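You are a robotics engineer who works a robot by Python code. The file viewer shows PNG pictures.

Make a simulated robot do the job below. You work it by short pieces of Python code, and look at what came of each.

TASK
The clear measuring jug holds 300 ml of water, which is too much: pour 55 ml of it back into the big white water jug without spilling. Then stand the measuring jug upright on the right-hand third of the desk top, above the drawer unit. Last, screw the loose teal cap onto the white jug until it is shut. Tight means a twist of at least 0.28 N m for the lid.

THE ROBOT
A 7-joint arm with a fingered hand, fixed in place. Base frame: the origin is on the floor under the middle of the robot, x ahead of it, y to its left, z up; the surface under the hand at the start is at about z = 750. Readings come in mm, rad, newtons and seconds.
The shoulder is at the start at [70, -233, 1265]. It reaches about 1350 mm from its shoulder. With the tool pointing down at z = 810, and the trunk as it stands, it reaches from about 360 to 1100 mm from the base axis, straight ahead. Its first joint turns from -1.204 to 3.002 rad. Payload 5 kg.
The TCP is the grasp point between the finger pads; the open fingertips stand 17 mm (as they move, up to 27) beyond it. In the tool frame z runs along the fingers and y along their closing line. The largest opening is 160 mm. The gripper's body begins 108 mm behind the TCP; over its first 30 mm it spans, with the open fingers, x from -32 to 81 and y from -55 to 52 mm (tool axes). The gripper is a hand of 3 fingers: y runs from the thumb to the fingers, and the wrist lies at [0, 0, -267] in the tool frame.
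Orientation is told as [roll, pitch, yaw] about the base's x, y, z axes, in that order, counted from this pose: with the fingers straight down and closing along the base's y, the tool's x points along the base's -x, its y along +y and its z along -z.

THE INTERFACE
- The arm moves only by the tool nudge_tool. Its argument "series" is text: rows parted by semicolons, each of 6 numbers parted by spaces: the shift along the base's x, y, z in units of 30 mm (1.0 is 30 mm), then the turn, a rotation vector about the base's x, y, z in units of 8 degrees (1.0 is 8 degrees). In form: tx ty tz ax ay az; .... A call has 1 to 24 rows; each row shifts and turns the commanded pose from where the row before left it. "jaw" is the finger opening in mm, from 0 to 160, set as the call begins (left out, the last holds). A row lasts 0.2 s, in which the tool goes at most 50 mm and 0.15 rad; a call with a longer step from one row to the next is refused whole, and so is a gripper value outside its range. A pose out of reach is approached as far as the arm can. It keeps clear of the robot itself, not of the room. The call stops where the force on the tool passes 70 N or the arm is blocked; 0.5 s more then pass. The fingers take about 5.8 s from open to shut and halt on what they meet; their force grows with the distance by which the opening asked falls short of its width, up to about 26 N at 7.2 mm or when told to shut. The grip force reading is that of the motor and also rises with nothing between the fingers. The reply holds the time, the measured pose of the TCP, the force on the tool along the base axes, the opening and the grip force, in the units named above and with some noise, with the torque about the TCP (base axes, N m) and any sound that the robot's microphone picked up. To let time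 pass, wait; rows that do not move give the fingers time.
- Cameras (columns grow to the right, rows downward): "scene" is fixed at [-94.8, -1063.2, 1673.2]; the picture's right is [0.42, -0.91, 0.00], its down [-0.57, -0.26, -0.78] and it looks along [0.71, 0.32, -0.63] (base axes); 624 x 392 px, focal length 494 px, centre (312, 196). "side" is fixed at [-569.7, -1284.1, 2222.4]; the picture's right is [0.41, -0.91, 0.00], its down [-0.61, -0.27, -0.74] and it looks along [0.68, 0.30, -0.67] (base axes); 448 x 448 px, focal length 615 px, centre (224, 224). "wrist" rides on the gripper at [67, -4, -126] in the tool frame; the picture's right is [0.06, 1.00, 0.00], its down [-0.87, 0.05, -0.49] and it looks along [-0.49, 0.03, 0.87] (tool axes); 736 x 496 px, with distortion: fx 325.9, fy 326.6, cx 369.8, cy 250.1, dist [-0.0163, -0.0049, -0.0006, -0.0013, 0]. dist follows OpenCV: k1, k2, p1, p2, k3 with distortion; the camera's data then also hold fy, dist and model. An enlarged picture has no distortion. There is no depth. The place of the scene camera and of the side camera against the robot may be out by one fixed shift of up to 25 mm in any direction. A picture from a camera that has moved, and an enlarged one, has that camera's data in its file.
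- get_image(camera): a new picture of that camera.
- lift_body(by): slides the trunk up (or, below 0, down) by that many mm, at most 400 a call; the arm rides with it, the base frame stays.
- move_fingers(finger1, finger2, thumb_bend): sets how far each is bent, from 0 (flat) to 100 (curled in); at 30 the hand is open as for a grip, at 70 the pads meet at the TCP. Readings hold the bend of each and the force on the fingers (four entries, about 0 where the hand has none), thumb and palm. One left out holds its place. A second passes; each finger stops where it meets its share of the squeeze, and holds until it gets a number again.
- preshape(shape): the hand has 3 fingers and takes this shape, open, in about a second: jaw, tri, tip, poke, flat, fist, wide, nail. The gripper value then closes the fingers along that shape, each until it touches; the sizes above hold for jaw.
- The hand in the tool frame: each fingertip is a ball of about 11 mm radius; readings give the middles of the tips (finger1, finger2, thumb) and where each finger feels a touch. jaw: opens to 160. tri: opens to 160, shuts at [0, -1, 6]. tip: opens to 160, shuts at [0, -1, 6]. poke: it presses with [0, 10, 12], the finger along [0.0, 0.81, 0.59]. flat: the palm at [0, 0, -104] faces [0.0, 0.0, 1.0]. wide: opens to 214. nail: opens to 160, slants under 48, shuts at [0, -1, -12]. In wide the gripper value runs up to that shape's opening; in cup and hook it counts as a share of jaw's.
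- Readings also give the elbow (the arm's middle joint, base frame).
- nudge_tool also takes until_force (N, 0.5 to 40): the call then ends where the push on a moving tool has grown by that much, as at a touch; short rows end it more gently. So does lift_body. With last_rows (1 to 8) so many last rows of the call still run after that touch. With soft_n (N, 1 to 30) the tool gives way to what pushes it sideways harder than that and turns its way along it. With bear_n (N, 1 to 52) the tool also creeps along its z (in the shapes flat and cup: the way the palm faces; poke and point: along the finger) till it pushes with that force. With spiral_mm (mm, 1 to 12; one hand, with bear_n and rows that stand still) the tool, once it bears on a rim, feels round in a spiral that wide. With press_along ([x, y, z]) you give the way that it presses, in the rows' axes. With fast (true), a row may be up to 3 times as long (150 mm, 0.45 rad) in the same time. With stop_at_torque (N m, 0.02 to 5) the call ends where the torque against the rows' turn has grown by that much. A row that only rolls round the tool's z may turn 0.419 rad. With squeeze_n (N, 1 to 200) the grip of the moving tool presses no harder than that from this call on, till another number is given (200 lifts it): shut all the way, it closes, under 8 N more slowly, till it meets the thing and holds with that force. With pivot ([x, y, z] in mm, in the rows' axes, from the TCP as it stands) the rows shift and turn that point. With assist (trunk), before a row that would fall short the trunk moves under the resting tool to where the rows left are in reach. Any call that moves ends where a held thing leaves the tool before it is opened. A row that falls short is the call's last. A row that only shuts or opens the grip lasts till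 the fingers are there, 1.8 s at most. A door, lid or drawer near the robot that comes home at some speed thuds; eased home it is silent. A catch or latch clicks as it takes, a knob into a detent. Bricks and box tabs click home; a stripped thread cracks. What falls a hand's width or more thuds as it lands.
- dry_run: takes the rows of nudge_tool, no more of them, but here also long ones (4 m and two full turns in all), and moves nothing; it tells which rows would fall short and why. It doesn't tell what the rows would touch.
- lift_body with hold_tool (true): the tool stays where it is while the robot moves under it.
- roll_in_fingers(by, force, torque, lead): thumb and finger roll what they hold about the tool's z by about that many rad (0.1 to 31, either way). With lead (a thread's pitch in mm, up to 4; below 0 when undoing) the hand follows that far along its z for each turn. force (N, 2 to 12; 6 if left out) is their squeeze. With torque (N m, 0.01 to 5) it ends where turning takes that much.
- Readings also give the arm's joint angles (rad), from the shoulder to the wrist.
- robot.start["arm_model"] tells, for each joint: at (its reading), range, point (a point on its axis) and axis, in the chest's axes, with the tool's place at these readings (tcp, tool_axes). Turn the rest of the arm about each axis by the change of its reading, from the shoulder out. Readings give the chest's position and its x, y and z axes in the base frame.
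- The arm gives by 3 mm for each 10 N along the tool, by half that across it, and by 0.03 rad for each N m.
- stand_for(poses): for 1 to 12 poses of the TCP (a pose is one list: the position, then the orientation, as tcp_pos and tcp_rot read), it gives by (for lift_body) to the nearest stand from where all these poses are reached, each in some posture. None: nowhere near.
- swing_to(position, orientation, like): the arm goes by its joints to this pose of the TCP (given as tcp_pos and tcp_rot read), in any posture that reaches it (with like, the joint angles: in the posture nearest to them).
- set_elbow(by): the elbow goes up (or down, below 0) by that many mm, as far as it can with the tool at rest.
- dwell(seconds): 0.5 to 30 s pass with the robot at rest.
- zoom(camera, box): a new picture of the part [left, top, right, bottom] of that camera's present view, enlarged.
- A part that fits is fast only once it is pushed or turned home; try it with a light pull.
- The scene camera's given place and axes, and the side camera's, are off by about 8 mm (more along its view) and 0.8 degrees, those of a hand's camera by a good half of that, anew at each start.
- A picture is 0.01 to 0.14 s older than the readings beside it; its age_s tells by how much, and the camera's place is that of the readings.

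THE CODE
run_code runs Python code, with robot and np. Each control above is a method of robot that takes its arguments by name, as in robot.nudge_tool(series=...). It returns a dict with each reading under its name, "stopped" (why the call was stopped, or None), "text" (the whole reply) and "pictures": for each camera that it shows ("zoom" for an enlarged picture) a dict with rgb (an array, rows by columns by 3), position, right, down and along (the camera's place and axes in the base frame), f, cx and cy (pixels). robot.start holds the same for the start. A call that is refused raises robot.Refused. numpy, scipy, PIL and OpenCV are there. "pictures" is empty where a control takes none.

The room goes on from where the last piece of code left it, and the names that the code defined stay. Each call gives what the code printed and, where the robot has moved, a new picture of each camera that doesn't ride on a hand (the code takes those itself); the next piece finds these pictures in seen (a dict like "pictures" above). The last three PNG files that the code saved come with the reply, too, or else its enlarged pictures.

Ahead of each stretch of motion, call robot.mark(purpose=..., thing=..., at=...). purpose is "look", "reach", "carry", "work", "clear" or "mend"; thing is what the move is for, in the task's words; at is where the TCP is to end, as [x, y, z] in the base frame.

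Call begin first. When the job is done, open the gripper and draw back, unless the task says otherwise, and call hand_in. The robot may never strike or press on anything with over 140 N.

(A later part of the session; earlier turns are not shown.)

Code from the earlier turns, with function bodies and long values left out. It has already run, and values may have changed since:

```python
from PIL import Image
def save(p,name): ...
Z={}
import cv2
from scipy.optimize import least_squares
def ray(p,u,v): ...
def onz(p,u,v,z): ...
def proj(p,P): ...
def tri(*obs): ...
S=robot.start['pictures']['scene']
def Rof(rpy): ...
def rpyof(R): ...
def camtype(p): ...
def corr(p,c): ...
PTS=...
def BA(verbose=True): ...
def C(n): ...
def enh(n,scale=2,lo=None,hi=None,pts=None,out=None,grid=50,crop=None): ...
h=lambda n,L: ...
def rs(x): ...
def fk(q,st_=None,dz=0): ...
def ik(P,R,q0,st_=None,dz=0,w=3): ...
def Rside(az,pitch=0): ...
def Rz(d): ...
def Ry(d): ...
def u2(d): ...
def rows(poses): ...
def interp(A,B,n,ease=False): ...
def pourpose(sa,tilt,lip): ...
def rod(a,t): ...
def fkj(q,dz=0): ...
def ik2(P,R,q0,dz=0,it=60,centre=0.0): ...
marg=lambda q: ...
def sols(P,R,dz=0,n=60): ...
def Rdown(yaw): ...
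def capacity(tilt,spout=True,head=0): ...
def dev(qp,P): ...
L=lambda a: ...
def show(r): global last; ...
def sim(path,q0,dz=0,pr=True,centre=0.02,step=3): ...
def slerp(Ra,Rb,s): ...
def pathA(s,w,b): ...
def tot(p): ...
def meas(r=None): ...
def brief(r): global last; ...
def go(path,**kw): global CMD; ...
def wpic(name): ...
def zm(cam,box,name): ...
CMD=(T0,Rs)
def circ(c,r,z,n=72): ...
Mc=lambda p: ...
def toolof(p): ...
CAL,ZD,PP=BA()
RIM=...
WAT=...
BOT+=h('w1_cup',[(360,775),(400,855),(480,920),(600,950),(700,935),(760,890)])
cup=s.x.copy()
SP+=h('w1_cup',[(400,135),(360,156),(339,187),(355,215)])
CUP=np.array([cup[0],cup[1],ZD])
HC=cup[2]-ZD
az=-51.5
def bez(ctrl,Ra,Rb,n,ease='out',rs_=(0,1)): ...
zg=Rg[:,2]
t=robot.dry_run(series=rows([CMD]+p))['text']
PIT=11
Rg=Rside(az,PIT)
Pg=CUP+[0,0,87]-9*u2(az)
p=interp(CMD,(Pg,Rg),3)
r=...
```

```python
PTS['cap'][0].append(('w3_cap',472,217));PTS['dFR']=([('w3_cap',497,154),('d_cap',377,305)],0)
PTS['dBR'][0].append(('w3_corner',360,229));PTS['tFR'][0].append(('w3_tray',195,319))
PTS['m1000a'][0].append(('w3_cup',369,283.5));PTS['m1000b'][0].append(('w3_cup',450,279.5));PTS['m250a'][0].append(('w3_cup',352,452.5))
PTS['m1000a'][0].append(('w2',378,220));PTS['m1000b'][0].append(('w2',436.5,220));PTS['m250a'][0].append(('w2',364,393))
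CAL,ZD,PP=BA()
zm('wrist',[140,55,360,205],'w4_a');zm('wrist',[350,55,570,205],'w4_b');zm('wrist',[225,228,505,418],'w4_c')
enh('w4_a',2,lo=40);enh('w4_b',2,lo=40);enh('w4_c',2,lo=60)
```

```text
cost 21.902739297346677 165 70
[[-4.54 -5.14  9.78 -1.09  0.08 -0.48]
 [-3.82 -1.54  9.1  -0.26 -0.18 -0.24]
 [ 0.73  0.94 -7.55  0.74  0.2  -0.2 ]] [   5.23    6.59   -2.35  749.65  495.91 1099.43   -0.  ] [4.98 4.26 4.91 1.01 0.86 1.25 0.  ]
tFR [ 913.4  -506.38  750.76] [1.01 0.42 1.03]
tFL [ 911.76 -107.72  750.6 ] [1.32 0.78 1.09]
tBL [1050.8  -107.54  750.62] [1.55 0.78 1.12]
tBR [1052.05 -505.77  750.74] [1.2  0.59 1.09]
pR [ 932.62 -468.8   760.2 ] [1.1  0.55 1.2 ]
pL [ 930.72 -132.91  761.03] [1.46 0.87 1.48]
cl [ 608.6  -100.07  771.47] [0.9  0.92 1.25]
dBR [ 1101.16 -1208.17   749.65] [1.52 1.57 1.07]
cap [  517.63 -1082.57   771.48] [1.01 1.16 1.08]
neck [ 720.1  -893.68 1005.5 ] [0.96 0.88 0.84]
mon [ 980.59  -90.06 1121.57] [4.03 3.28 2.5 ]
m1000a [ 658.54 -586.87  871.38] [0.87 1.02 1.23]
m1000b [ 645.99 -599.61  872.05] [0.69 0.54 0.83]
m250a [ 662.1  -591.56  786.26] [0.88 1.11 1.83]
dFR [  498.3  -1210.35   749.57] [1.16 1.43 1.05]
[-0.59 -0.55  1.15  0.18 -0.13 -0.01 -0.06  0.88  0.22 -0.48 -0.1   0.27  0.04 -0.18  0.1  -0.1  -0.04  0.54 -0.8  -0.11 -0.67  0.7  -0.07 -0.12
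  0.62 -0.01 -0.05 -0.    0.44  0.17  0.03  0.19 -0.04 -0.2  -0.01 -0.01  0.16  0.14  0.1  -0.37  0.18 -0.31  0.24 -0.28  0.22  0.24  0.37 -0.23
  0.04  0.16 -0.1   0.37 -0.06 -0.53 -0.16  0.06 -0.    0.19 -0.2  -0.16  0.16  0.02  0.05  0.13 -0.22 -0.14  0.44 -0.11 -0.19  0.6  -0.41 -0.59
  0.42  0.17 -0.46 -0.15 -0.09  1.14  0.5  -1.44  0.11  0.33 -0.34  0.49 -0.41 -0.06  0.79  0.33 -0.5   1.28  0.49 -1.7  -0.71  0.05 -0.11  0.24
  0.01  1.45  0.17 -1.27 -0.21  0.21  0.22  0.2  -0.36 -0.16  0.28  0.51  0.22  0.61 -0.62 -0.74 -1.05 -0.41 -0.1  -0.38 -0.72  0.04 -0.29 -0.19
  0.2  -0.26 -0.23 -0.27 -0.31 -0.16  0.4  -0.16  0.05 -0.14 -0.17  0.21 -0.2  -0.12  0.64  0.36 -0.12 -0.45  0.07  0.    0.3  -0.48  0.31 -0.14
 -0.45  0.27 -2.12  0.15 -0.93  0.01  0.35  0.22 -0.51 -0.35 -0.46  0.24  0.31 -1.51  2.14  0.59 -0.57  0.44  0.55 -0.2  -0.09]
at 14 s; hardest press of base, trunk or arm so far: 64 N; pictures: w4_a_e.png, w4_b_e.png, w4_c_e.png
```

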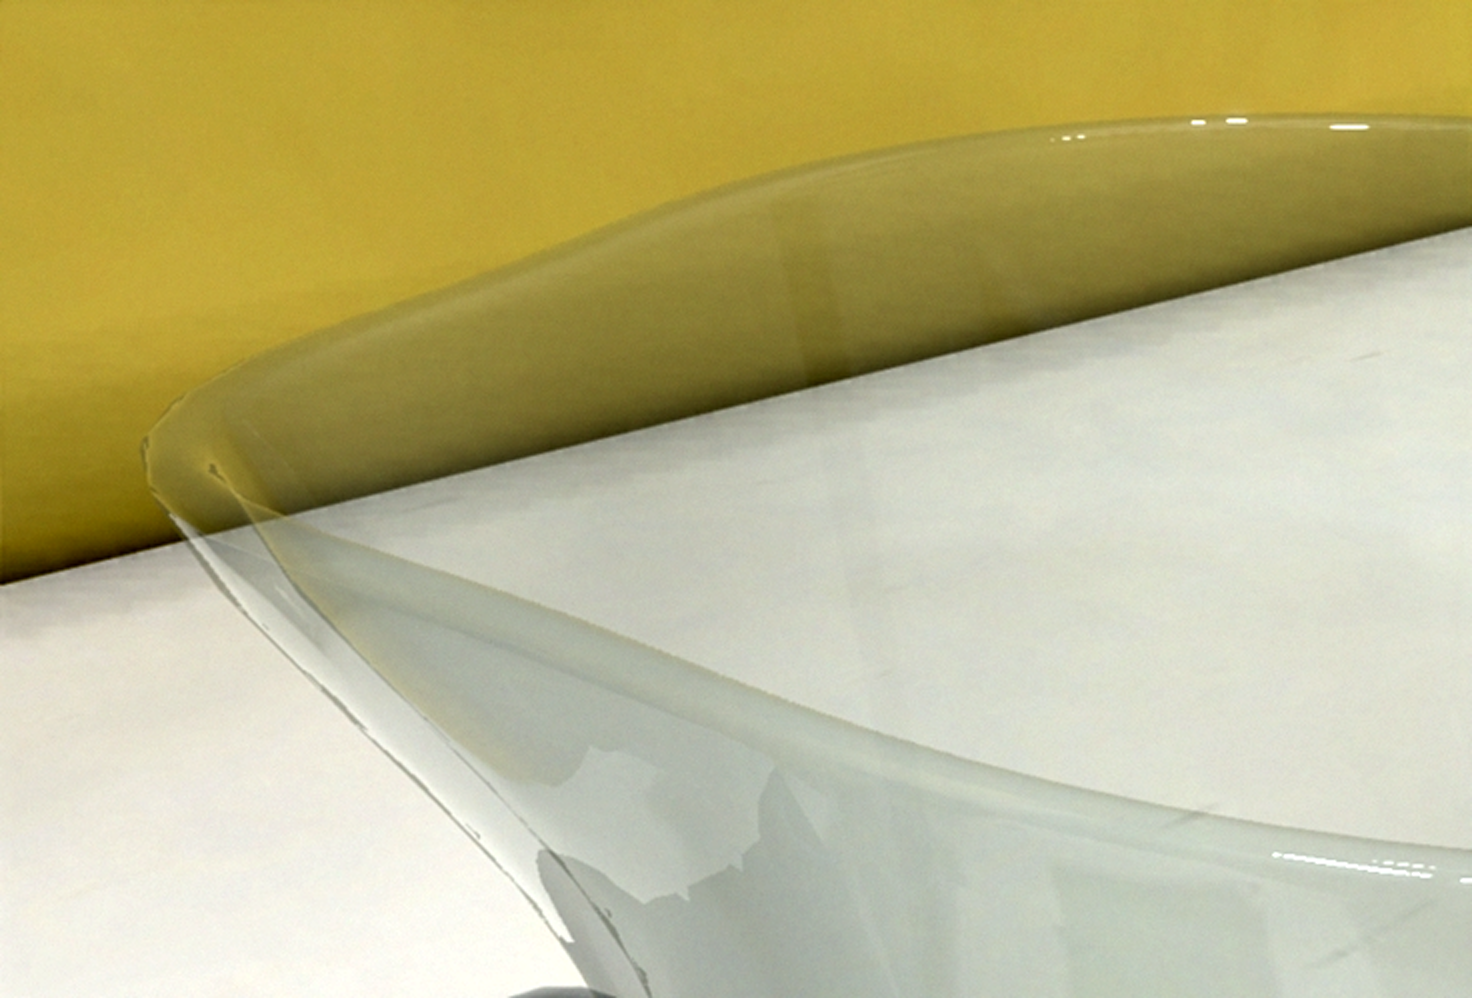

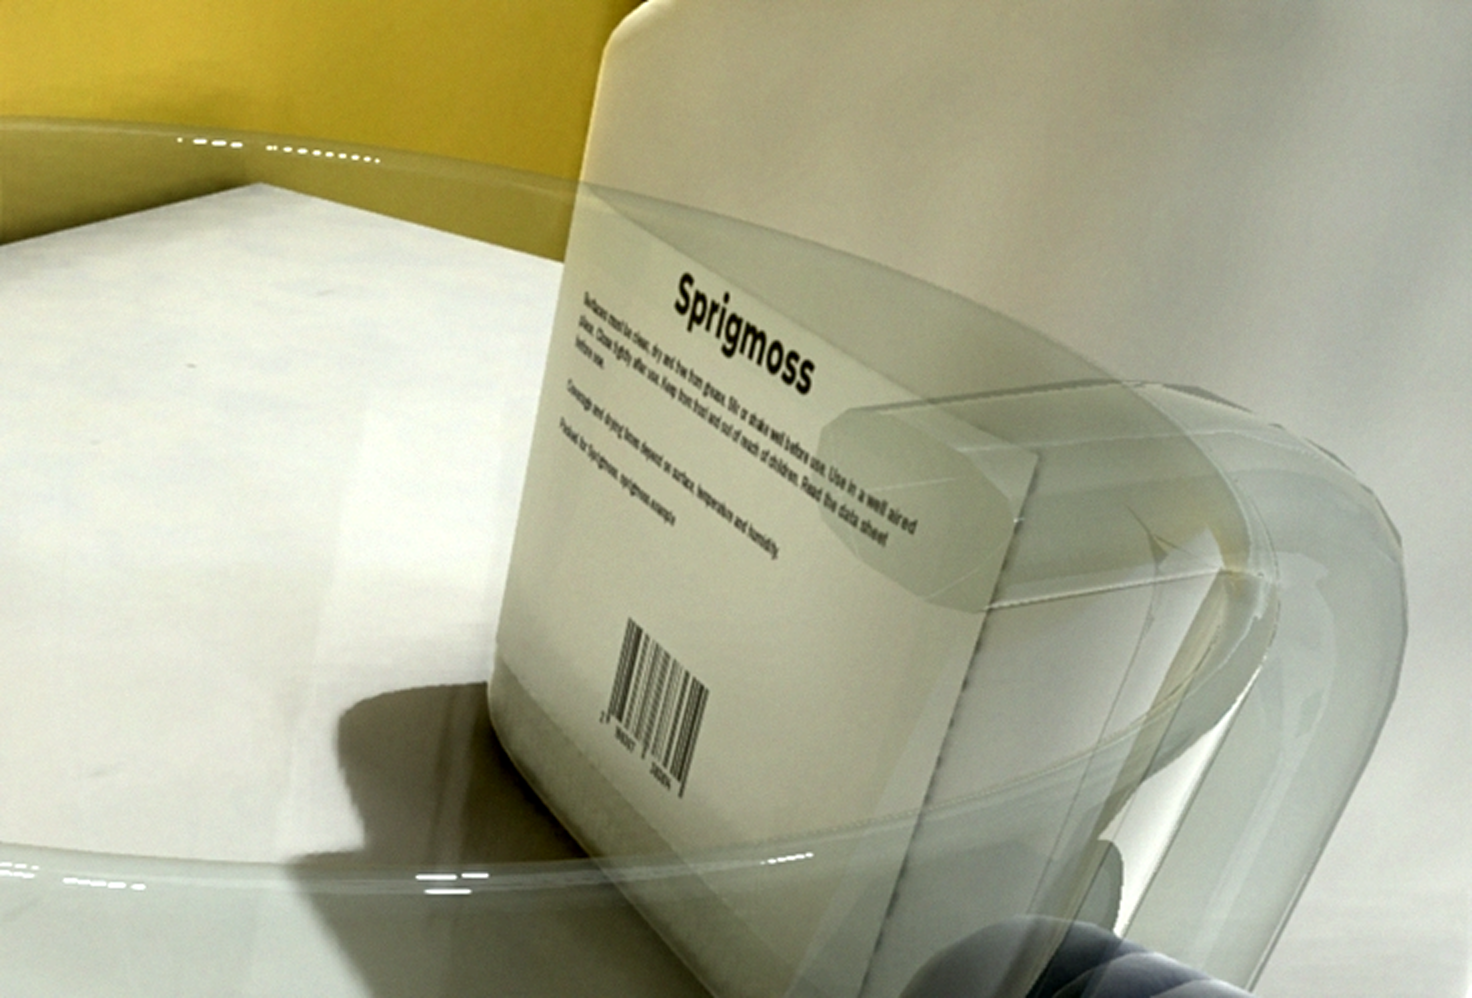

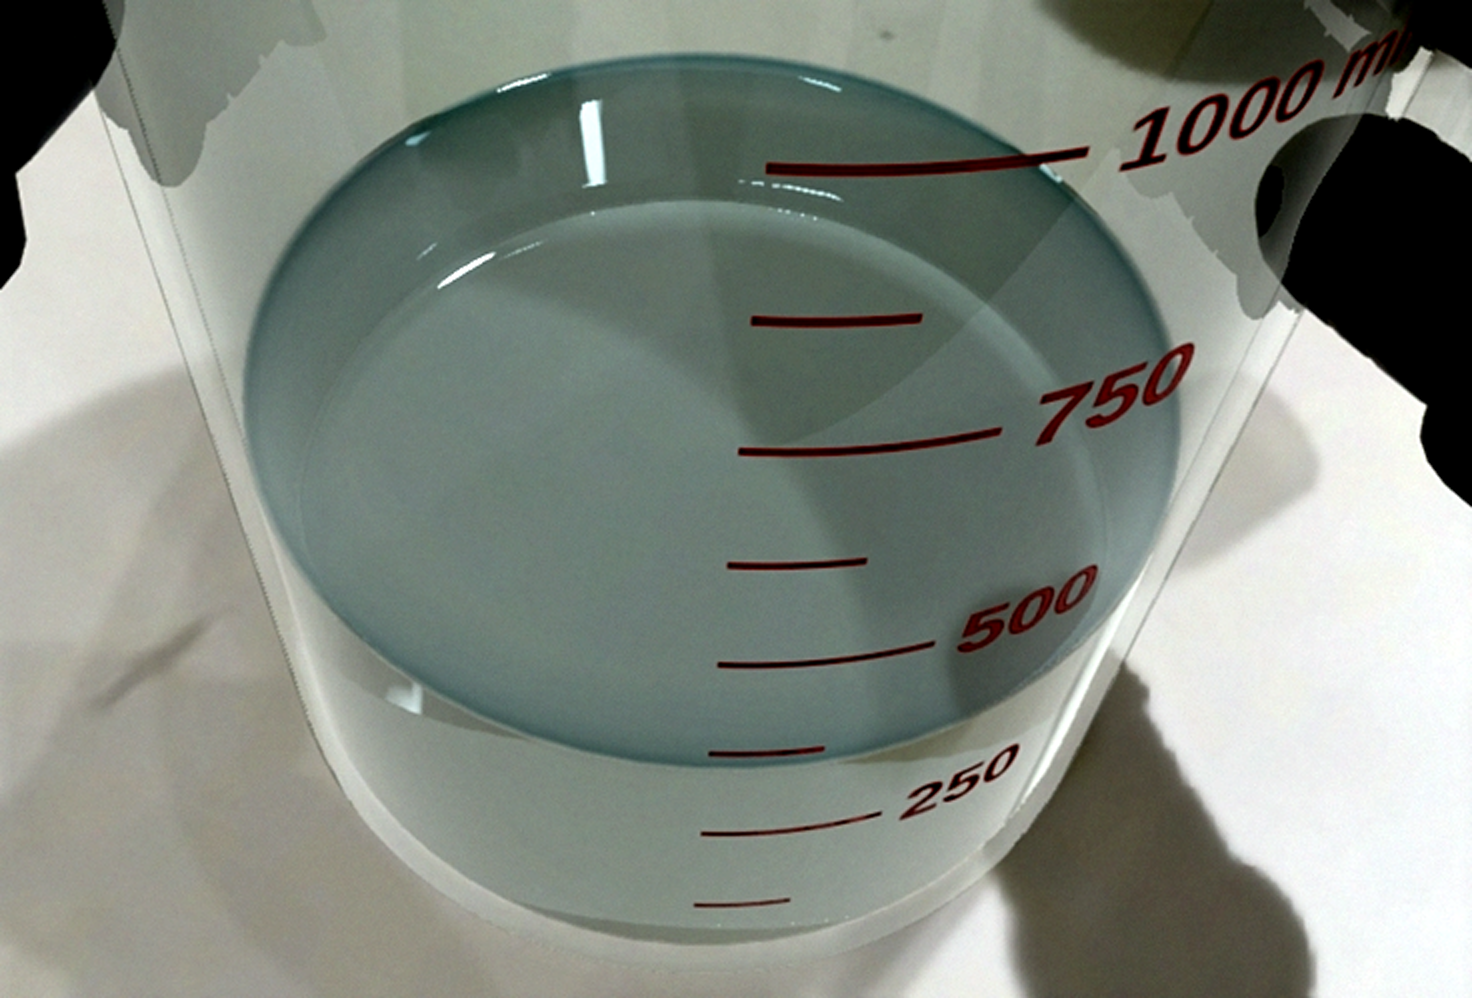

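```python
MK={1000:[(767,168),(1088,151.5)],875:[(751,320.5),(922,317)],750:[(739,451.5),(1001,430.5)],625:[(727,565.5),(867,560.5)],500:[(717,664.5),(935,643.5)],375:[(709,753.5),(825,748)],250:[(701,833),(881,814)],125:[(694,905),(790,900)]}
MK1={1000:[(659,494),(765,509)],875:[(644,551),(703,562)],750:[(629,608),(728,621)],625:[(615,664),(669,674)],500:[(600,719),(692,731)],375:[(586,774),(636,783)],250:[(572,829),(656,839)],125:[(558,883),(603,890)]}
MK0={1000:[(900,372),(813,302)],875:[(939,369),(893,328)],750:[(978,365),(901,302)],625:[(1016,362),(975,324)],500:[(1054,358),(983,300)],375:[(1091,355),(1054,322)],250:[(1128,353),(1062,297)],125:[(1164,350),(1131,319)]}
WAT4=h('w4_c',[(700,52),(550,67),(400,130),(290,245),(243,410),(275,555),(380,675),(550,750),(740,769),(900,748),(1050,678),(1150,560),(1183,440),(1150,290),(1060,173),(900,82)])
RIM4=h('w4_a',[(1250,125),(1000,140),(800,178),(1450,865),(1200,835),(1000,790),(600,237),(400,312),(260,367),(800,722),(600,645),(400,572),(260,525),(178,462)])+h('w4_b',[(300,145),(600,195),(900,278),(1100,380),(200,872),(500,878),(800,850),(1050,787),(1200,705)])
def zofV(V,m):
    r0,k,z0=m[:3];return z0+((3*k*V*1000/np.pi+r0**3)**(1/3)-r0)/k
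rin=lambda z,m:m[0]+m[1]*(z-m[2])
AA=np.radians(np.arange(-180,180.1,2))
def rimcurve(m,dr=0):
    r=m[4]+dr+m[6]*np.exp(-(AA/m[7])**2);return np.stack([r*np.cos(AA),r*np.sin(AA),np.full_like(AA,m[5])],1)
def markpts(m):
    o=[]
    for V in MK:
        z=zofV(V,m);r=rin(z,m)+m[3]
        for a in (m[8],m[8]+(m[9] if V%250==0 else m[10])): o.append([r*np.cos(a),r*np.sin(a),z])
    return np.array(o)
def dcurve(p,Cv,u,v):
    q=proj(p,Cv);a=q[:-1];b=q[1:]-a;t=np.clip(((np.array([u,v])-a)*b).sum(1)/((b*b).sum(1)+1e-12),0,1);e=np.array([u,v])-a-b*t[:,None];d=np.linalg.norm(e,axis=1);i=d.argmin()
    return np.sign(b[i,0]*e[i,1]-b[i,1]*e[i,0])*d[i]*((Cv[i]-p['position'])@p['along'])/p['f']
def dpts(p,X,uv): return ((proj(p,X)-uv)*(((X-p['position'])@p['along'])/p['f'])[:,None]).ravel()
CC={n:C(n) for n in('w4_a','w4_b','w4_c','w1_cup','w_cup','s_cup','d_cup')}
gi={'w4_a':0,'w4_b':0,'w4_c':0,'w1_cup':1,'w_cup':2,'s_cup':3,'d_cup':4}
def rs2(x):
    m=x[:11];R=Rz(x[11]);o=x[12:15];off=np.r_[[0,0,0],x[15:27]].reshape(5,3);r=[]
    W=lambda X,n:X@R.T+o+off[gi[n]]
    for n,M,sg in(('w4_c',MK,.1),('w1_cup',MK1,.2),('w_cup',MK0,.3)):
        r+=list(dpts(CC[n],W(markpts(m),n),np.array([M[V] for V in MK]).reshape(-1,2)/2)/sg)
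    z=zofV(300,m)+x[27];wc=circ([0,0],rin(z,m)+x[28],z,180);wc=np.r_[wc,wc[:1]]
    for n,u,v in WAT4+WAT:r.append(dcurve(CC[n],W(wc,n),u,v)/(.25 if n=='w4_c' else .4))
    for n,u,v in RIM4:r.append(dcurve(CC[n],W(rimcurve(m),n),u,v)/.3)
    for n,u,v in RIM+SP:r.append((abs(dcurve(CC[n],W(rimcurve(m),n),u,v))-1.1)/.5)
    for n,u,v in BOT:r.append(dcurve(CC[n],W(circ([0,0],m[0]+m[3]-.5,1,181),n),u,v)/.6)
    r+=list(x[15:27]/1.2)+[(o[2]-ZD)/1,x[27]/.5,x[28]/.4,(m[3]-2.4)/.4]
    return np.array(r)
s=least_squares(rs2,np.r_[48,.065,3.5,2.3,59,144,12,.33,np.radians(68),.3,.16,60.6,695,-632,ZD,np.zeros(14)],loss='soft_l1',x_scale='jac')
x=s.x;CM=x[:11];WOFF=x[27:29];print(s.cost,len(s.fun));print(np.round(CM,4).tolist(),x[11:15],x[15:27],x[27:]);print(zofV(300,CM),zofV(245,CM))
CUP=x[12:15].copy();SPA=x[11];Rc=Rz(SPA)
print(toolof(Z['w4_c'])[0],CMD[0],meas()[0])
```

```text
63.469036006855376 269
[48.1963, 0.066, 3.3581, 2.64, 58.728, 144.0193, 12.2587, 0.2994, 1.192, 0.3108, 0.1779] [  60.72  696.08 -631.39  751.28] [-0.53 -1.11 -0.91 -0.79 -0.48  0.43 -1.48 -1.12 -0.79 -0.2  -0.94 -1.59] [0.48 0.02]
42.349664857250346 35.49643331942034
[ 689.24 -624.41  839.87] [ 689.35 -625.    837.32] [ 687.9 -623.3  839.1]
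at 14 s; hardest press of base, trunk or arm so far: 64 N; pictures: none, as the robot has not moved
```

```python
NECK=PP['neck'].copy();CAP=PP['cap'].copy()
Rrel=Rc.T@Rg;Prel=Rc.T@(Pg-(CUP+[-.5,-.9,-1]));LIP=np.array([71.5,0,144.])
cw=C('w4_c');Rcam_cup=Mc(cw).T@Rc;Pcam_cup=Mc(cw).T@(CUP-cw['position'])
def cupof(T):
    R=T[1]@Rrel.T;return T[0]-R@Prel,R
cupcloud=np.vstack([circ([0,0],rin(z,CM)+2.7,z,36) for z in range(0,145,12)]+[circ([0,0],25,0,12),rimcurve(CM,1.5)[::3]]+[np.array([[-103,0,z] for z in range(25,135,15)])])
handcloud=np.array([[0,-35,-100,16],[0,-58,-75,14],[0,-78,-50,17],[0,-80,-18,15],[0,-69,5,13],[0,-25,-125,35],[0,25,-125,35],[0,0,-190,38],[67,-4,-135,25],[0,0,-267,50]],float)
ej=u2(-35);fj=u2(55)
g=np.array([[a,b] for a in np.arange(-88,92,4) for b in np.arange(-62,63,4)]);rr=np.linalg.norm(g,axis=1)
zt=np.where(rr<23,1005.5,np.maximum(989-(rr-23)*.55,945));zt=np.where((g[:,0]>23)&(abs(g[:,1])<16),988,zt)
jugcloud=NECK*[1,1,0]+g[:,:1]*ej+g[:,1:]*fj+zt[:,None]*[0,0,1]
def clear(T):
    o,R=cupof(T);out=[]
    for X,rad in((cupcloud@R.T+o,0),(handcloud[:,:3]@T[1].T+T[0],handcloud[:,3])):
        d=X[:,None]-jugcloud[None];d[...,2]=np.maximum(d[...,2],0);out.append(round((np.linalg.norm(d,axis=2).min(1)-rad).min()))
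    return out
SA=96
Tend=pourpose(SA,48,NECK-8*u2(SA)+[0,0,30]);print(Tend[0])
N=36
pp=bez([Pg,Pg+[0,0,300],[700,-640,1200],[720,-960,1190],Tend[0]],Rg,Rg,N,'both')
sm=lambda s:(lambda k:k*k*(3-2*k))(np.clip(s,0,1))
carry=[(P,Rz(SPA+(SA-SPA)*sm((i+1-5)/24))@Ry(48*sm((i+1-17)/19))@Rrel) for i,(P,_) in enumerate(pp)]
for i,T in enumerate(carry):
    if i%2==1:print(i,T[0].round(),clear(T))
sim(carry,last['joint angles'],step=5)
print(robot.dry_run(series=rows([CMD]+carry[1::2]+[pourpose(SA,68,NECK-7*u2(SA)+[0,0,14])]))['text'],clear(pourpose(SA,56,NECK-7*u2(SA)+[0,0,14])))
```

```text
[ 721.18 -990.05 1048.06]
1 [ 689. -625.  843.] [80, 203]
3 [ 689. -625.  860.] [80, 203]
5 [ 689. -625.  886.] [80, 203]
7 [ 690. -626.  920.] [77, 203]
9 [ 690. -628.  961.] [71, 204]
11 [ 691. -633. 1007.] [62, 209]
13 [ 693. -645. 1056.] [68, 220]
15 [ 696. -669. 1103.] [96, 230]
17 [ 700. -710. 1138.] [93, 229]
19 [ 705. -761. 1155.] [83, 211]
21 [ 709. -814. 1157.] [72, 173]
23 [ 713. -864. 1150.] [55, 133]
25 [ 716. -908. 1134.] [31, 95]
27 [ 718. -943. 1114.] [30, 57]
29 [ 720. -968. 1091.] [35, 22]
31 [ 721. -983. 1069.] [31, -5]
33 [ 721. -989. 1054.] [29, -6]
35 [ 721. -990. 1048.] [27, -12]
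0 [ 689. -625.  839.] [-0.05  0.2   0.07  2.04  0.97 -0.61  1.34] 0.0 [  80. -348.  714.]
5 [ 689. -625.  886.] [ 0.01  0.12  0.15  2.1   0.94 -0.66  1.21] 0.0 [ 110. -309.  708.]
10 [ 691. -630.  984.] [ 0.08  0.16  0.2   2.23  0.91 -0.87  1.09] 0.0 [ 153. -334.  717.]
15 [ 696. -669. 1103.] [ 0.11  0.38  0.42  2.3   0.24 -1.21  1.67] 0.0 [ 160. -457.  755.]
20 [ 707. -788. 1158.] [ 0.2   0.56  0.81  2.09 -0.91 -0.93  2.44] 0.0 [ 186. -557.  818.]
25 [ 716. -908. 1134.] [ 0.01  0.72  0.85  1.82 -0.66 -0.46  2.06] 0.0 [  98. -624.  860.]
30 [ 720. -977. 1080.] [-0.06  0.74  0.8   1.61 -0.47 -0.13  1.67] 0.0 [  71. -633.  867.]
35 [ 721. -990. 1048.] [-0.09  0.74  0.76  1.53 -0.38  0.01  1.51] 0.0 [  63. -631.  866.]
every row is in reach
fingertips at the last pose, as now bent (base frame): [[704.0, -990.0, 1126.0], [704.0, -1016.0, 1110.0], [747.0, -952.0, 1005.0]] [13, -16]
at 14 s; hardest press of base, trunk or arm so far: 64 N; pictures: scene, side
```

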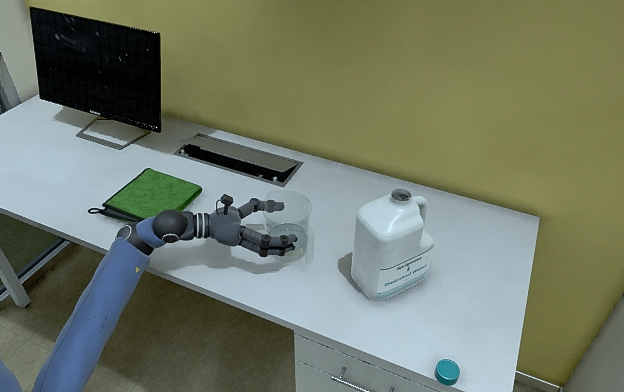

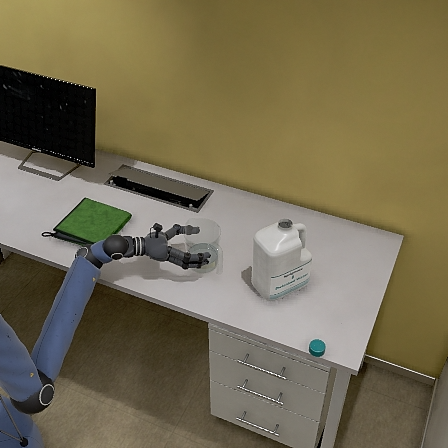

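```python
zm('wrist',[20,185,270,355],'w4_th');zm('scene',[235,185,299,225],'s4_th');zm('side',[160,205,210,255],'d4_th')
enh('w4_th',1,lo=0);enh('s4_th',1,lo=0);enh('d4_th',1,lo=0)
```

```text
at 14 s; hardest press of base, trunk or arm so far: 64 N; pictures: w4_th_e.png, s4_th_e.png, d4_th_e.png
```

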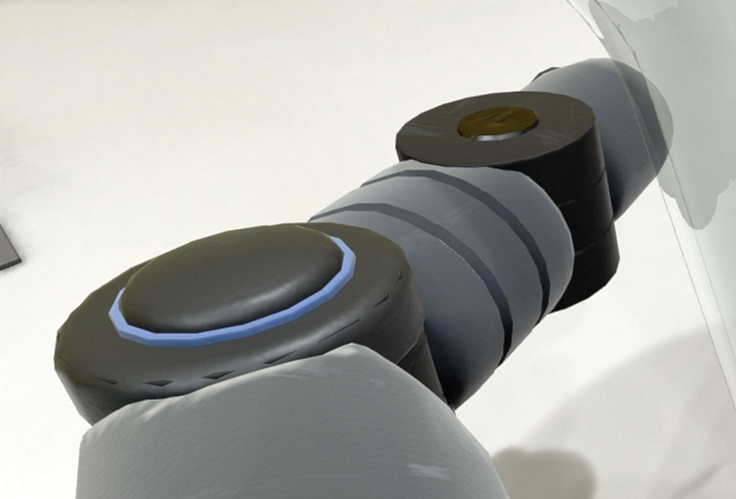

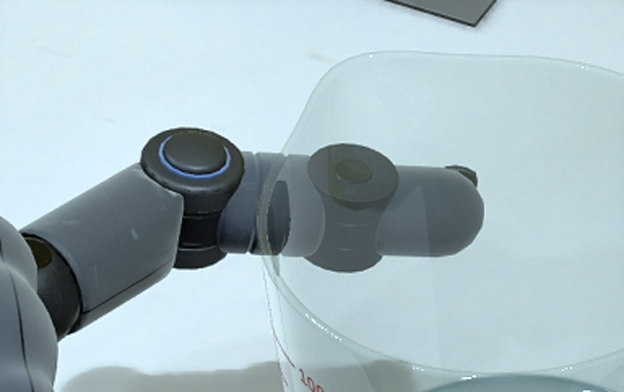

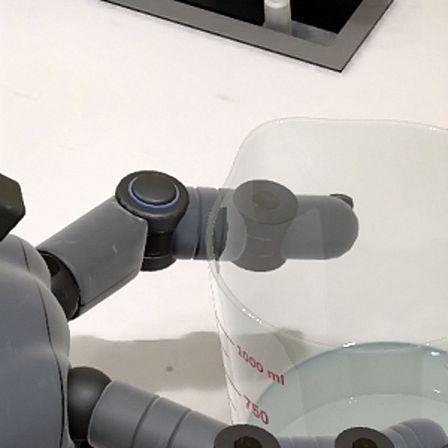

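```python
Pt,Rt=toolof(Z['w4_th'])
for o in ([('w4_th',236,280),('s4_th',194,155),('d4_th',153,190)],[('w4_th',498,123),('s4_th',352,171),('d4_th',265,201)]):
    X,e=tri(*[(C(n),u,v) for n,u,v in o]);print(Rt.T@(X-Pt),e,52*np.linalg.norm(X-S['position'])/Z['s4_th']['f'])
SIL={'w1_neck':[(294,125),(330,129),(400,147),(466,169),(452,205),(450,230),(460,248),(520,300),(575,368),(612,400),(700,470),(700,1500),(-300,1500),(0,485),(52,312),(85,262),(140,237),(175,205),(255,189),(278,168)],
's_jug':[(316,55),(330,42),(352,40),(370,50),(375,63),(398,60),(413,66),(422,85),(414,135),(409,158),(428,172),(440,195),(424,285),(410,306),(300,364),(270,368),(250,360),(199,295),(205,190),(214,112),(228,92),(270,73),(314,55)],
'd_jug':[(204,60),(215,45),(238,40),(262,48),(272,67),(305,62),(325,68),(339,88),(331,172),(350,192),(365,215),(350,340),(335,362),(200,426),(160,432),(138,421),(78,350),(82,220),(88,122),(108,100),(160,76),(203,58)]}
gg=np.array([[a,b] for a in np.arange(-100,104,3) for b in np.arange(-60,61,3)]);XY=NECK*[1,1,0]+gg[:,:1]*ej+gg[:,1:]*fj;top=np.full(len(gg),750.)
for z in np.arange(880,1007,1.):
    ok=np.ones(len(gg),bool)
    for n,poly in SIL.items():
        pl=np.array(poly,np.float32);ok&=np.array([cv2.pointPolygonTest(pl,(float(u),float(v)),False)>=0 for u,v in proj(C(n),XY+[0,0,z])])
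    top[ok]=z
rr=np.linalg.norm(gg,axis=1);top=np.where(rr<23,1005.5,np.minimum(top,np.where((gg[:,0]>0)&(abs(gg[:,1])<18),992,990-(rr-23)*.5)))
jugcloud=XY+top[:,None]*[0,0,1]
print(top.reshape(-1,41)[::4,::3].astype(int))
disc=lambda y,z,r,hx:[[x,y+r*np.cos(a),z+r*np.sin(a),0] for x in(-hx,0,hx) for a in np.linspace(0,2*np.pi,16,endpoint=False)]
```

```text
[ 13.14 -73.79 -61.05] [0.9, 0.7, 0.2] 13.572783015487136
[ 10.61 -70.18 -19.55] [0.9, 0.4, 0.6] 13.655401529552949
[[ 920  936  947  948  950  950  951  951  951  750  750  750  750  750]
 [ 937  950  952  954  955  956  957  957  957  956  955  750  750  750]
 [ 953  955  958  960  961  962  963  963  963  962  960  958  951  750]
 [ 957  960  963  965  967  968  969  969  968  967  966  964  961  948]
 [ 960  964  968  970  972  974  975  975  974  973  971  969  965  955]
 [ 962  966  970  975  978  980  981  981  980  978  976  973  966  955]
 [ 964  969  974  979  983  985  987  987  986  984  980  977  967  956]
 [ 967  973  978  982  986 1005 1005 1005 1005  988  984  977  967  957]
 [ 971  975  980  984  989 1005 1005 1005 1005 1005  986  977  967  957]
 [ 971  975  980  984  988 1005 1005 1005 1005 1005  985  977  967  957]
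 [ 969  974  978  982  985  992 1005 1005  992  986  982  976  967  957]
 [ 933  931  975  978  981  992  992  985  985  982  978  967  961  750]
 [ 919  918  917  974  976  992  988  981  973  966  967  961  944  750]
 [ 899  904  904  902  971  983  981  977  970  961  953  951  750  750]
 [ 750  883  889  889  888  962  969  969  964  958  949  750  750  750]
 [ 750  750  750  750  750  750  919  953  955  950  938  750  750  750]
 [ 750  750  750  750  750  750  750  750  935  938  750  750  750  750]]
at 14 s; hardest press of base, trunk or arm so far: 64 N; pictures: none, as the robot has not moved
```

```python
tp2=top.reshape(-1,41);tp2=np.minimum(tp2,tp2[:,::-1]);jugcloud=(XY+tp2.reshape(-1,1)*[0,0,1])[tp2.ravel()>800]
handcloud=np.array(disc(-74,-61,14,13)+disc(-70.5,-19.5,12.5,12)+[[0,-69,5,12.5],[0,-72,-40,11.5],[0,-62,-75,13],[0,-48,-90,13],[0,-35,-103,15],[0,-22,-130,34],[0,22,-130,34],[0,0,-190,38],[67,-4,-135,25],[0,0,-267,50]],float)
for sa in (45,60,75,96,110,125,140):
    print(sa,[(t,hh,clear(pourpose(sa,t,NECK-6*u2(sa)+[0,0,hh]))[1]) for t in (56,66) for hh in (20,30)])
T=pourpose(96,60,NECK-6*u2(96)+[0,0,25]);print(np.array([[0,-74,-61],[0,-70,-19],[0,-69,5]])@T[1].T+T[0]-NECK)
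```

```text
45 [(56, 20, -4), (56, 30, 0), (66, 20, 1), (66, 30, 5)]
60 [(56, 20, -3), (56, 30, 1), (66, 20, 1), (66, 30, 5)]
75 [(56, 20, -1), (56, 30, 1), (66, 20, 1), (66, 30, 7)]
96 [(56, 20, -5), (56, 30, 2), (66, 20, 1), (66, 30, 7)]
110 [(56, 20, -4), (56, 30, 2), (66, 20, 1), (66, 30, 6)]
125 [(56, 20, -4), (56, 30, 1), (66, 20, 1), (66, 30, 6)]
140 [(56, 20, -5), (56, 30, 1), (66, 20, 0), (66, 30, 7)]
[[-32.72 -37.39 -17.55]
 [  5.47 -50.06  -4.85]
 [ 27.71 -56.65   1.38]]
at 14 s; hardest press of base, trunk or arm so far: 64 N; pictures: none, as the robot has not moved
```

```python
SA=92
Tend=pourpose(SA,50,NECK-9*u2(SA)+[0,0,52]);print(Tend[0])
pp=bez([Pg,Pg+[0,0,300],[700,-640,1195],[716,-960,1195],Tend[0]],Rg,Rg,N,'both')
carry=[(P,Rz(SPA+(SA-SPA)*sm((i+1-5)/24))@Ry(50*sm((i+1-17)/19))@Rrel) for i,(P,_) in enumerate(pp)]
print([clear(T) for T in carry[19::2]])
t=robot.dry_run(series=rows([CMD]+carry[1::2]))['text'];print(t)
robot.mark(purpose='carry',thing='clear measuring jug',at=L(Tend[0]))
def cupW(n):
    c=C(n);M=Mc(c);return c['position']+M@Pcam_cup,M@Rcam_cup
if t.startswith('every'):
    r=go(carry[:16]);print(r['finger forces'],r['fingertips'],r.get('touch'))
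    wpic('w5');zm('wrist',[225,228,505,418],'w5_c')
    o,R=cupW('w5');enh('w5',2,lo=0,pts=[markpts(CM)@R.T+o,rimcurve(CM)[::3]@R.T+o,circ(NECK,21.2,NECK[2],24)]);enh('w5_c',2,lo=60)
```

```text
[ 714.47 -990.4  1073.12]
[[87, 215], [78, 180], [64, 143], [44, 109], [37, 76], [55, 43], [56, 19], [49, 12], [45, 9]]
every row is in reach
fingertips at the last pose, as now bent (base frame): [[699.0, -1019.0, 1131.0], [696.0, -1039.0, 1109.0], [743.0, -948.0, 1026.0]]
t 18.5 stopped None pos [ 694.9 -664.7 1101.3] err [-0.52  2.04  1.67] [0.15 0.16 0.08] F [0.5, 0.6, -5.2] T [0.03, 0.04, -0.03] w 107.3 gf 22.3 q [0.066, 0.543, 0.239, 2.309, 0.642, -1.229, 1.529] elb [139.8, -530.7, 789.1] chest [2.9, -7.0, 1265.0]
[13.6, 11.2, 0.0, 0.1, 24.9, 0.0] [[15.1, 63.7, 5.4], [-15.0, 60.5, 5.1], [-0.2, -69.3, 4.7]] [[15.7, 55.5, 5.7], [-14.1, 54.4, 7.8], [0.5, -61.1, -6.6]]
at 18 s; hardest press of base, trunk or arm so far: 64 N; pictures: scene, side, w5_c.png, w5_e.png, w5_c_e.png
```

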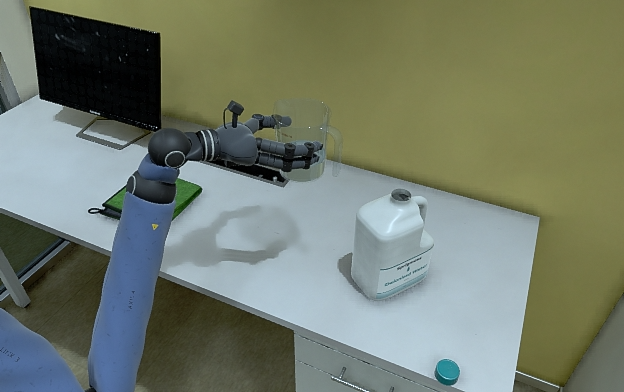

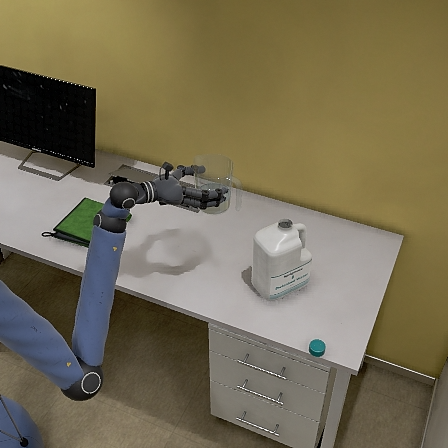

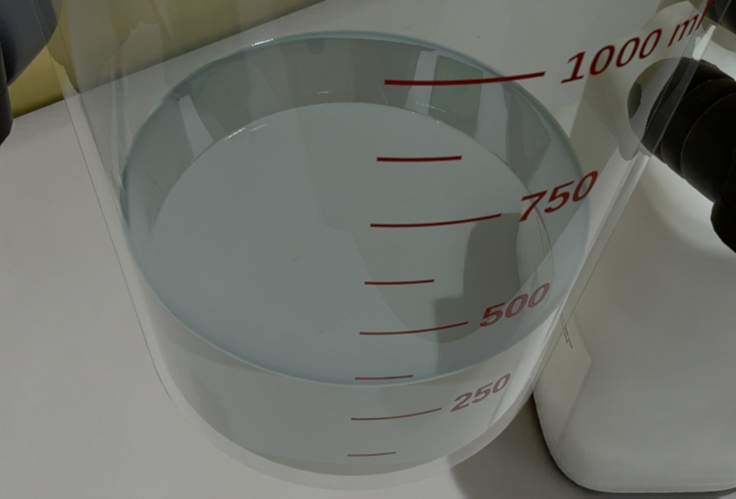

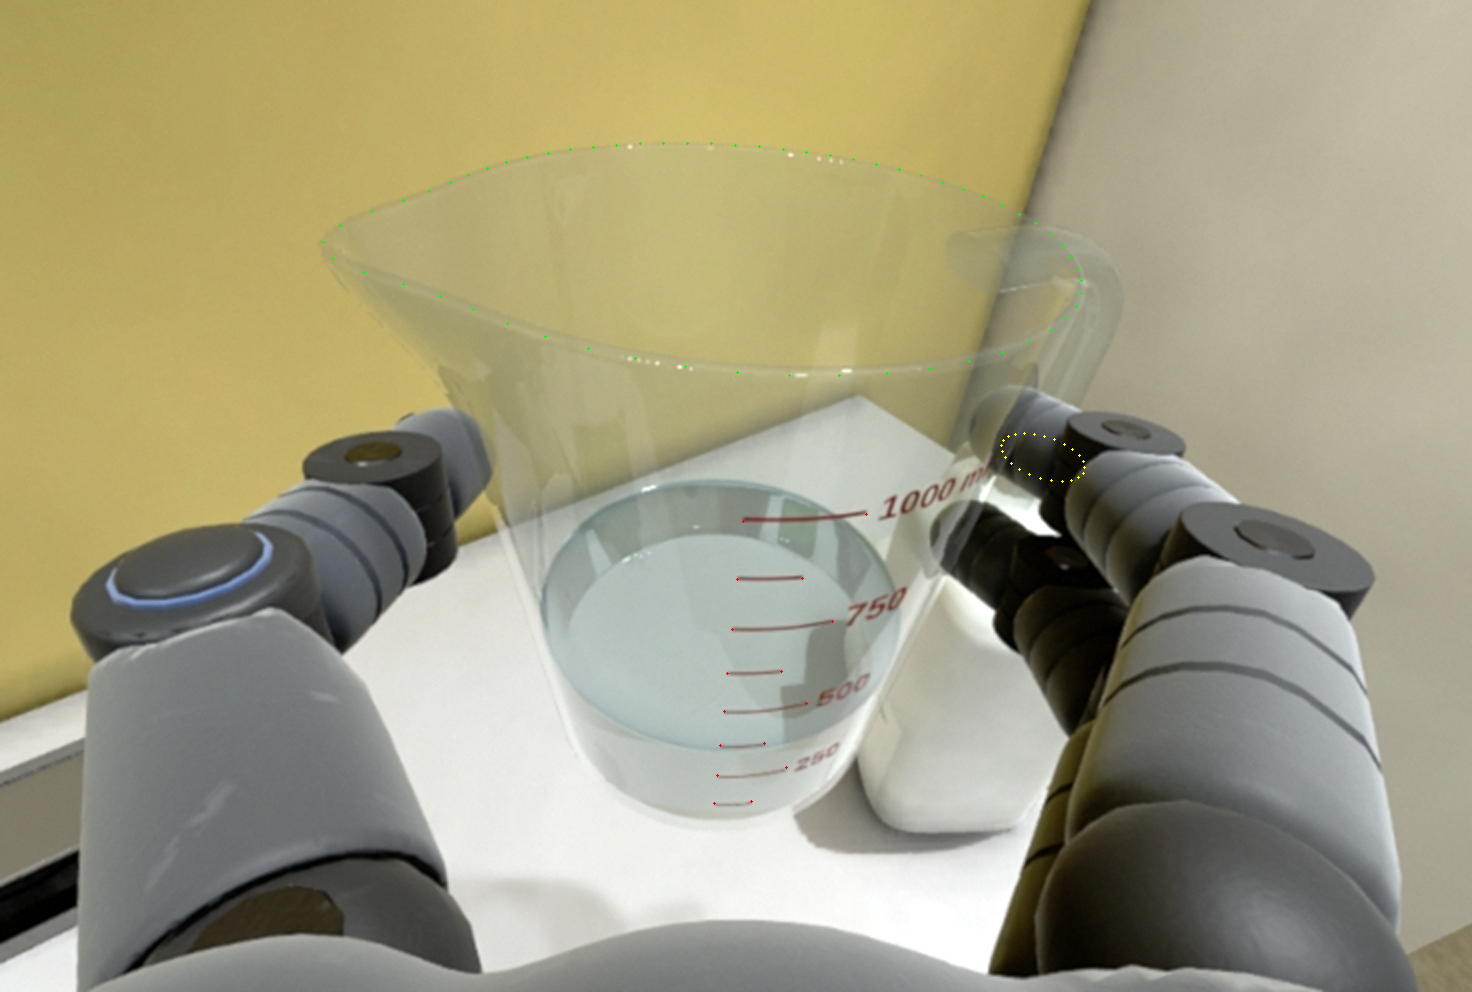

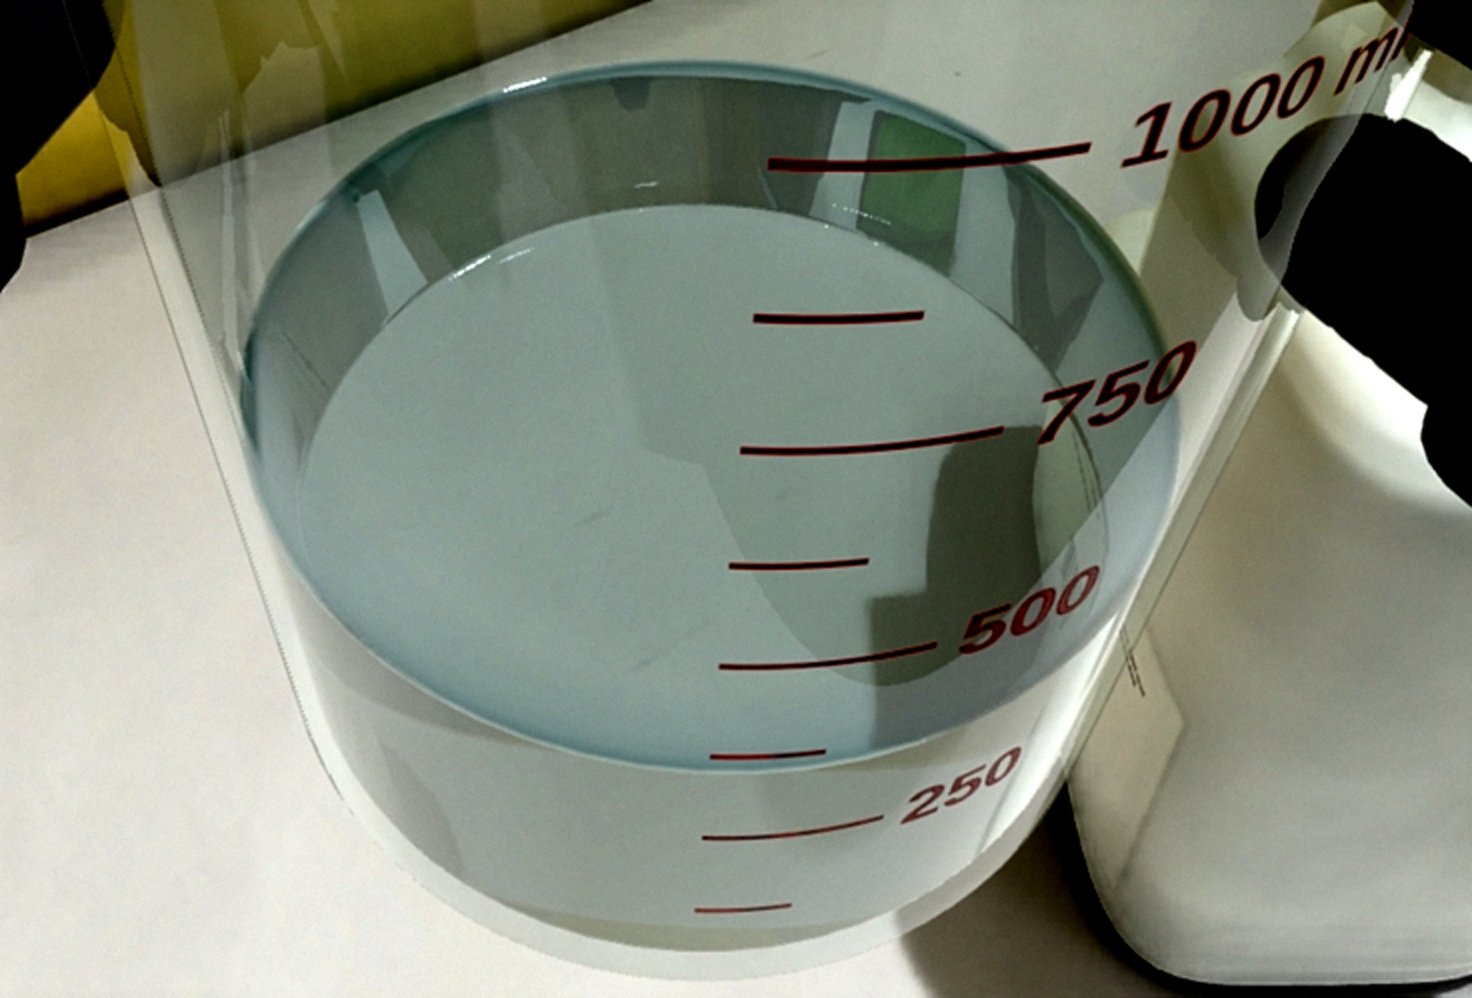

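```python
r=go(carry[16:]+[carry[-1]]*3);print(r['text'])
wpic('w6');zm('scene',[335,125,463,225],'s6')
o,R=cupW('w6');enh('w6',2,lo=0,pts=[markpts(CM)@R.T+o,rimcurve(CM)[::3]@R.T+o,circ(NECK,21.2,NECK[2],24)]);enh('s6',2,lo=0,pts=[rimcurve(CM)[::4]@R.T+o]);print(R@LIP+o-NECK,np.degrees(np.arccos(R[2,2])))
```

```text
t 24.3 stopped None pos [ 714.  -989.1 1075.1] err [-0.47  1.3   1.98] [0.16 0.01 0.17] F [0.8, 0.3, -4.4] T [0.12, 0.03, 0.02] w 106.1 gf 22.1 q [0.325, 0.461, 1.094, 1.578, -0.829, -0.286, 1.105] elb [244.4, -510.7, 809.4] chest [3.7, -7.1, 1265.1]
t: 24.3
tcp_pos: [714.0, -989.1, 1075.1]
tcp_rot: [1.794, 0.759, -1.779]
ft_force: [0.8, 0.3, -4.4]
mean force: [0.06, 0.37, -4.54]
torque: [0.12, 0.03, 0.02]
grip_width: 106.1
grip_force: 22.1
shape: jaw
bend: [44.0, 45.0, 42.0]
finger forces: [12.4, 10.6, 0.0, 0.0, 26.0, 0.0]
fingertips: [[14.9, 63.7, 5.6], [-15.0, 60.5, 5.1], [0.0, -69.7, 4.9]]
touch: [[16.4, 56.3, 6.3], [-14.1, 53.3, 7.5], [1.1, -61.6, -6.2]]
joint angles: [0.325, 0.461, 1.094, 1.578, -0.829, -0.286, 1.105]
elbow: [244.4, -510.7, 809.4]
joints allow a turn about the tool's z of: [2.269, -5.236]
trunk travel left (down, up): [-655.0, 285.0]
chest position: [3.7, -7.1, 1265.1]
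chest axes: [[1.0, 0.0, -0.0029], [0.0, 1.0, 0.0063], [0.0029, -0.0063, 1.0]]
hardest press of base, trunk or arm so far: 64 N
[ 0.42 -8.56 54.5 ] 49.953547779878384
at 25 s; hardest press of base, trunk or arm so far: 64 N; pictures: scene, side, s6.png, w6_e.png, s6_e.png
```

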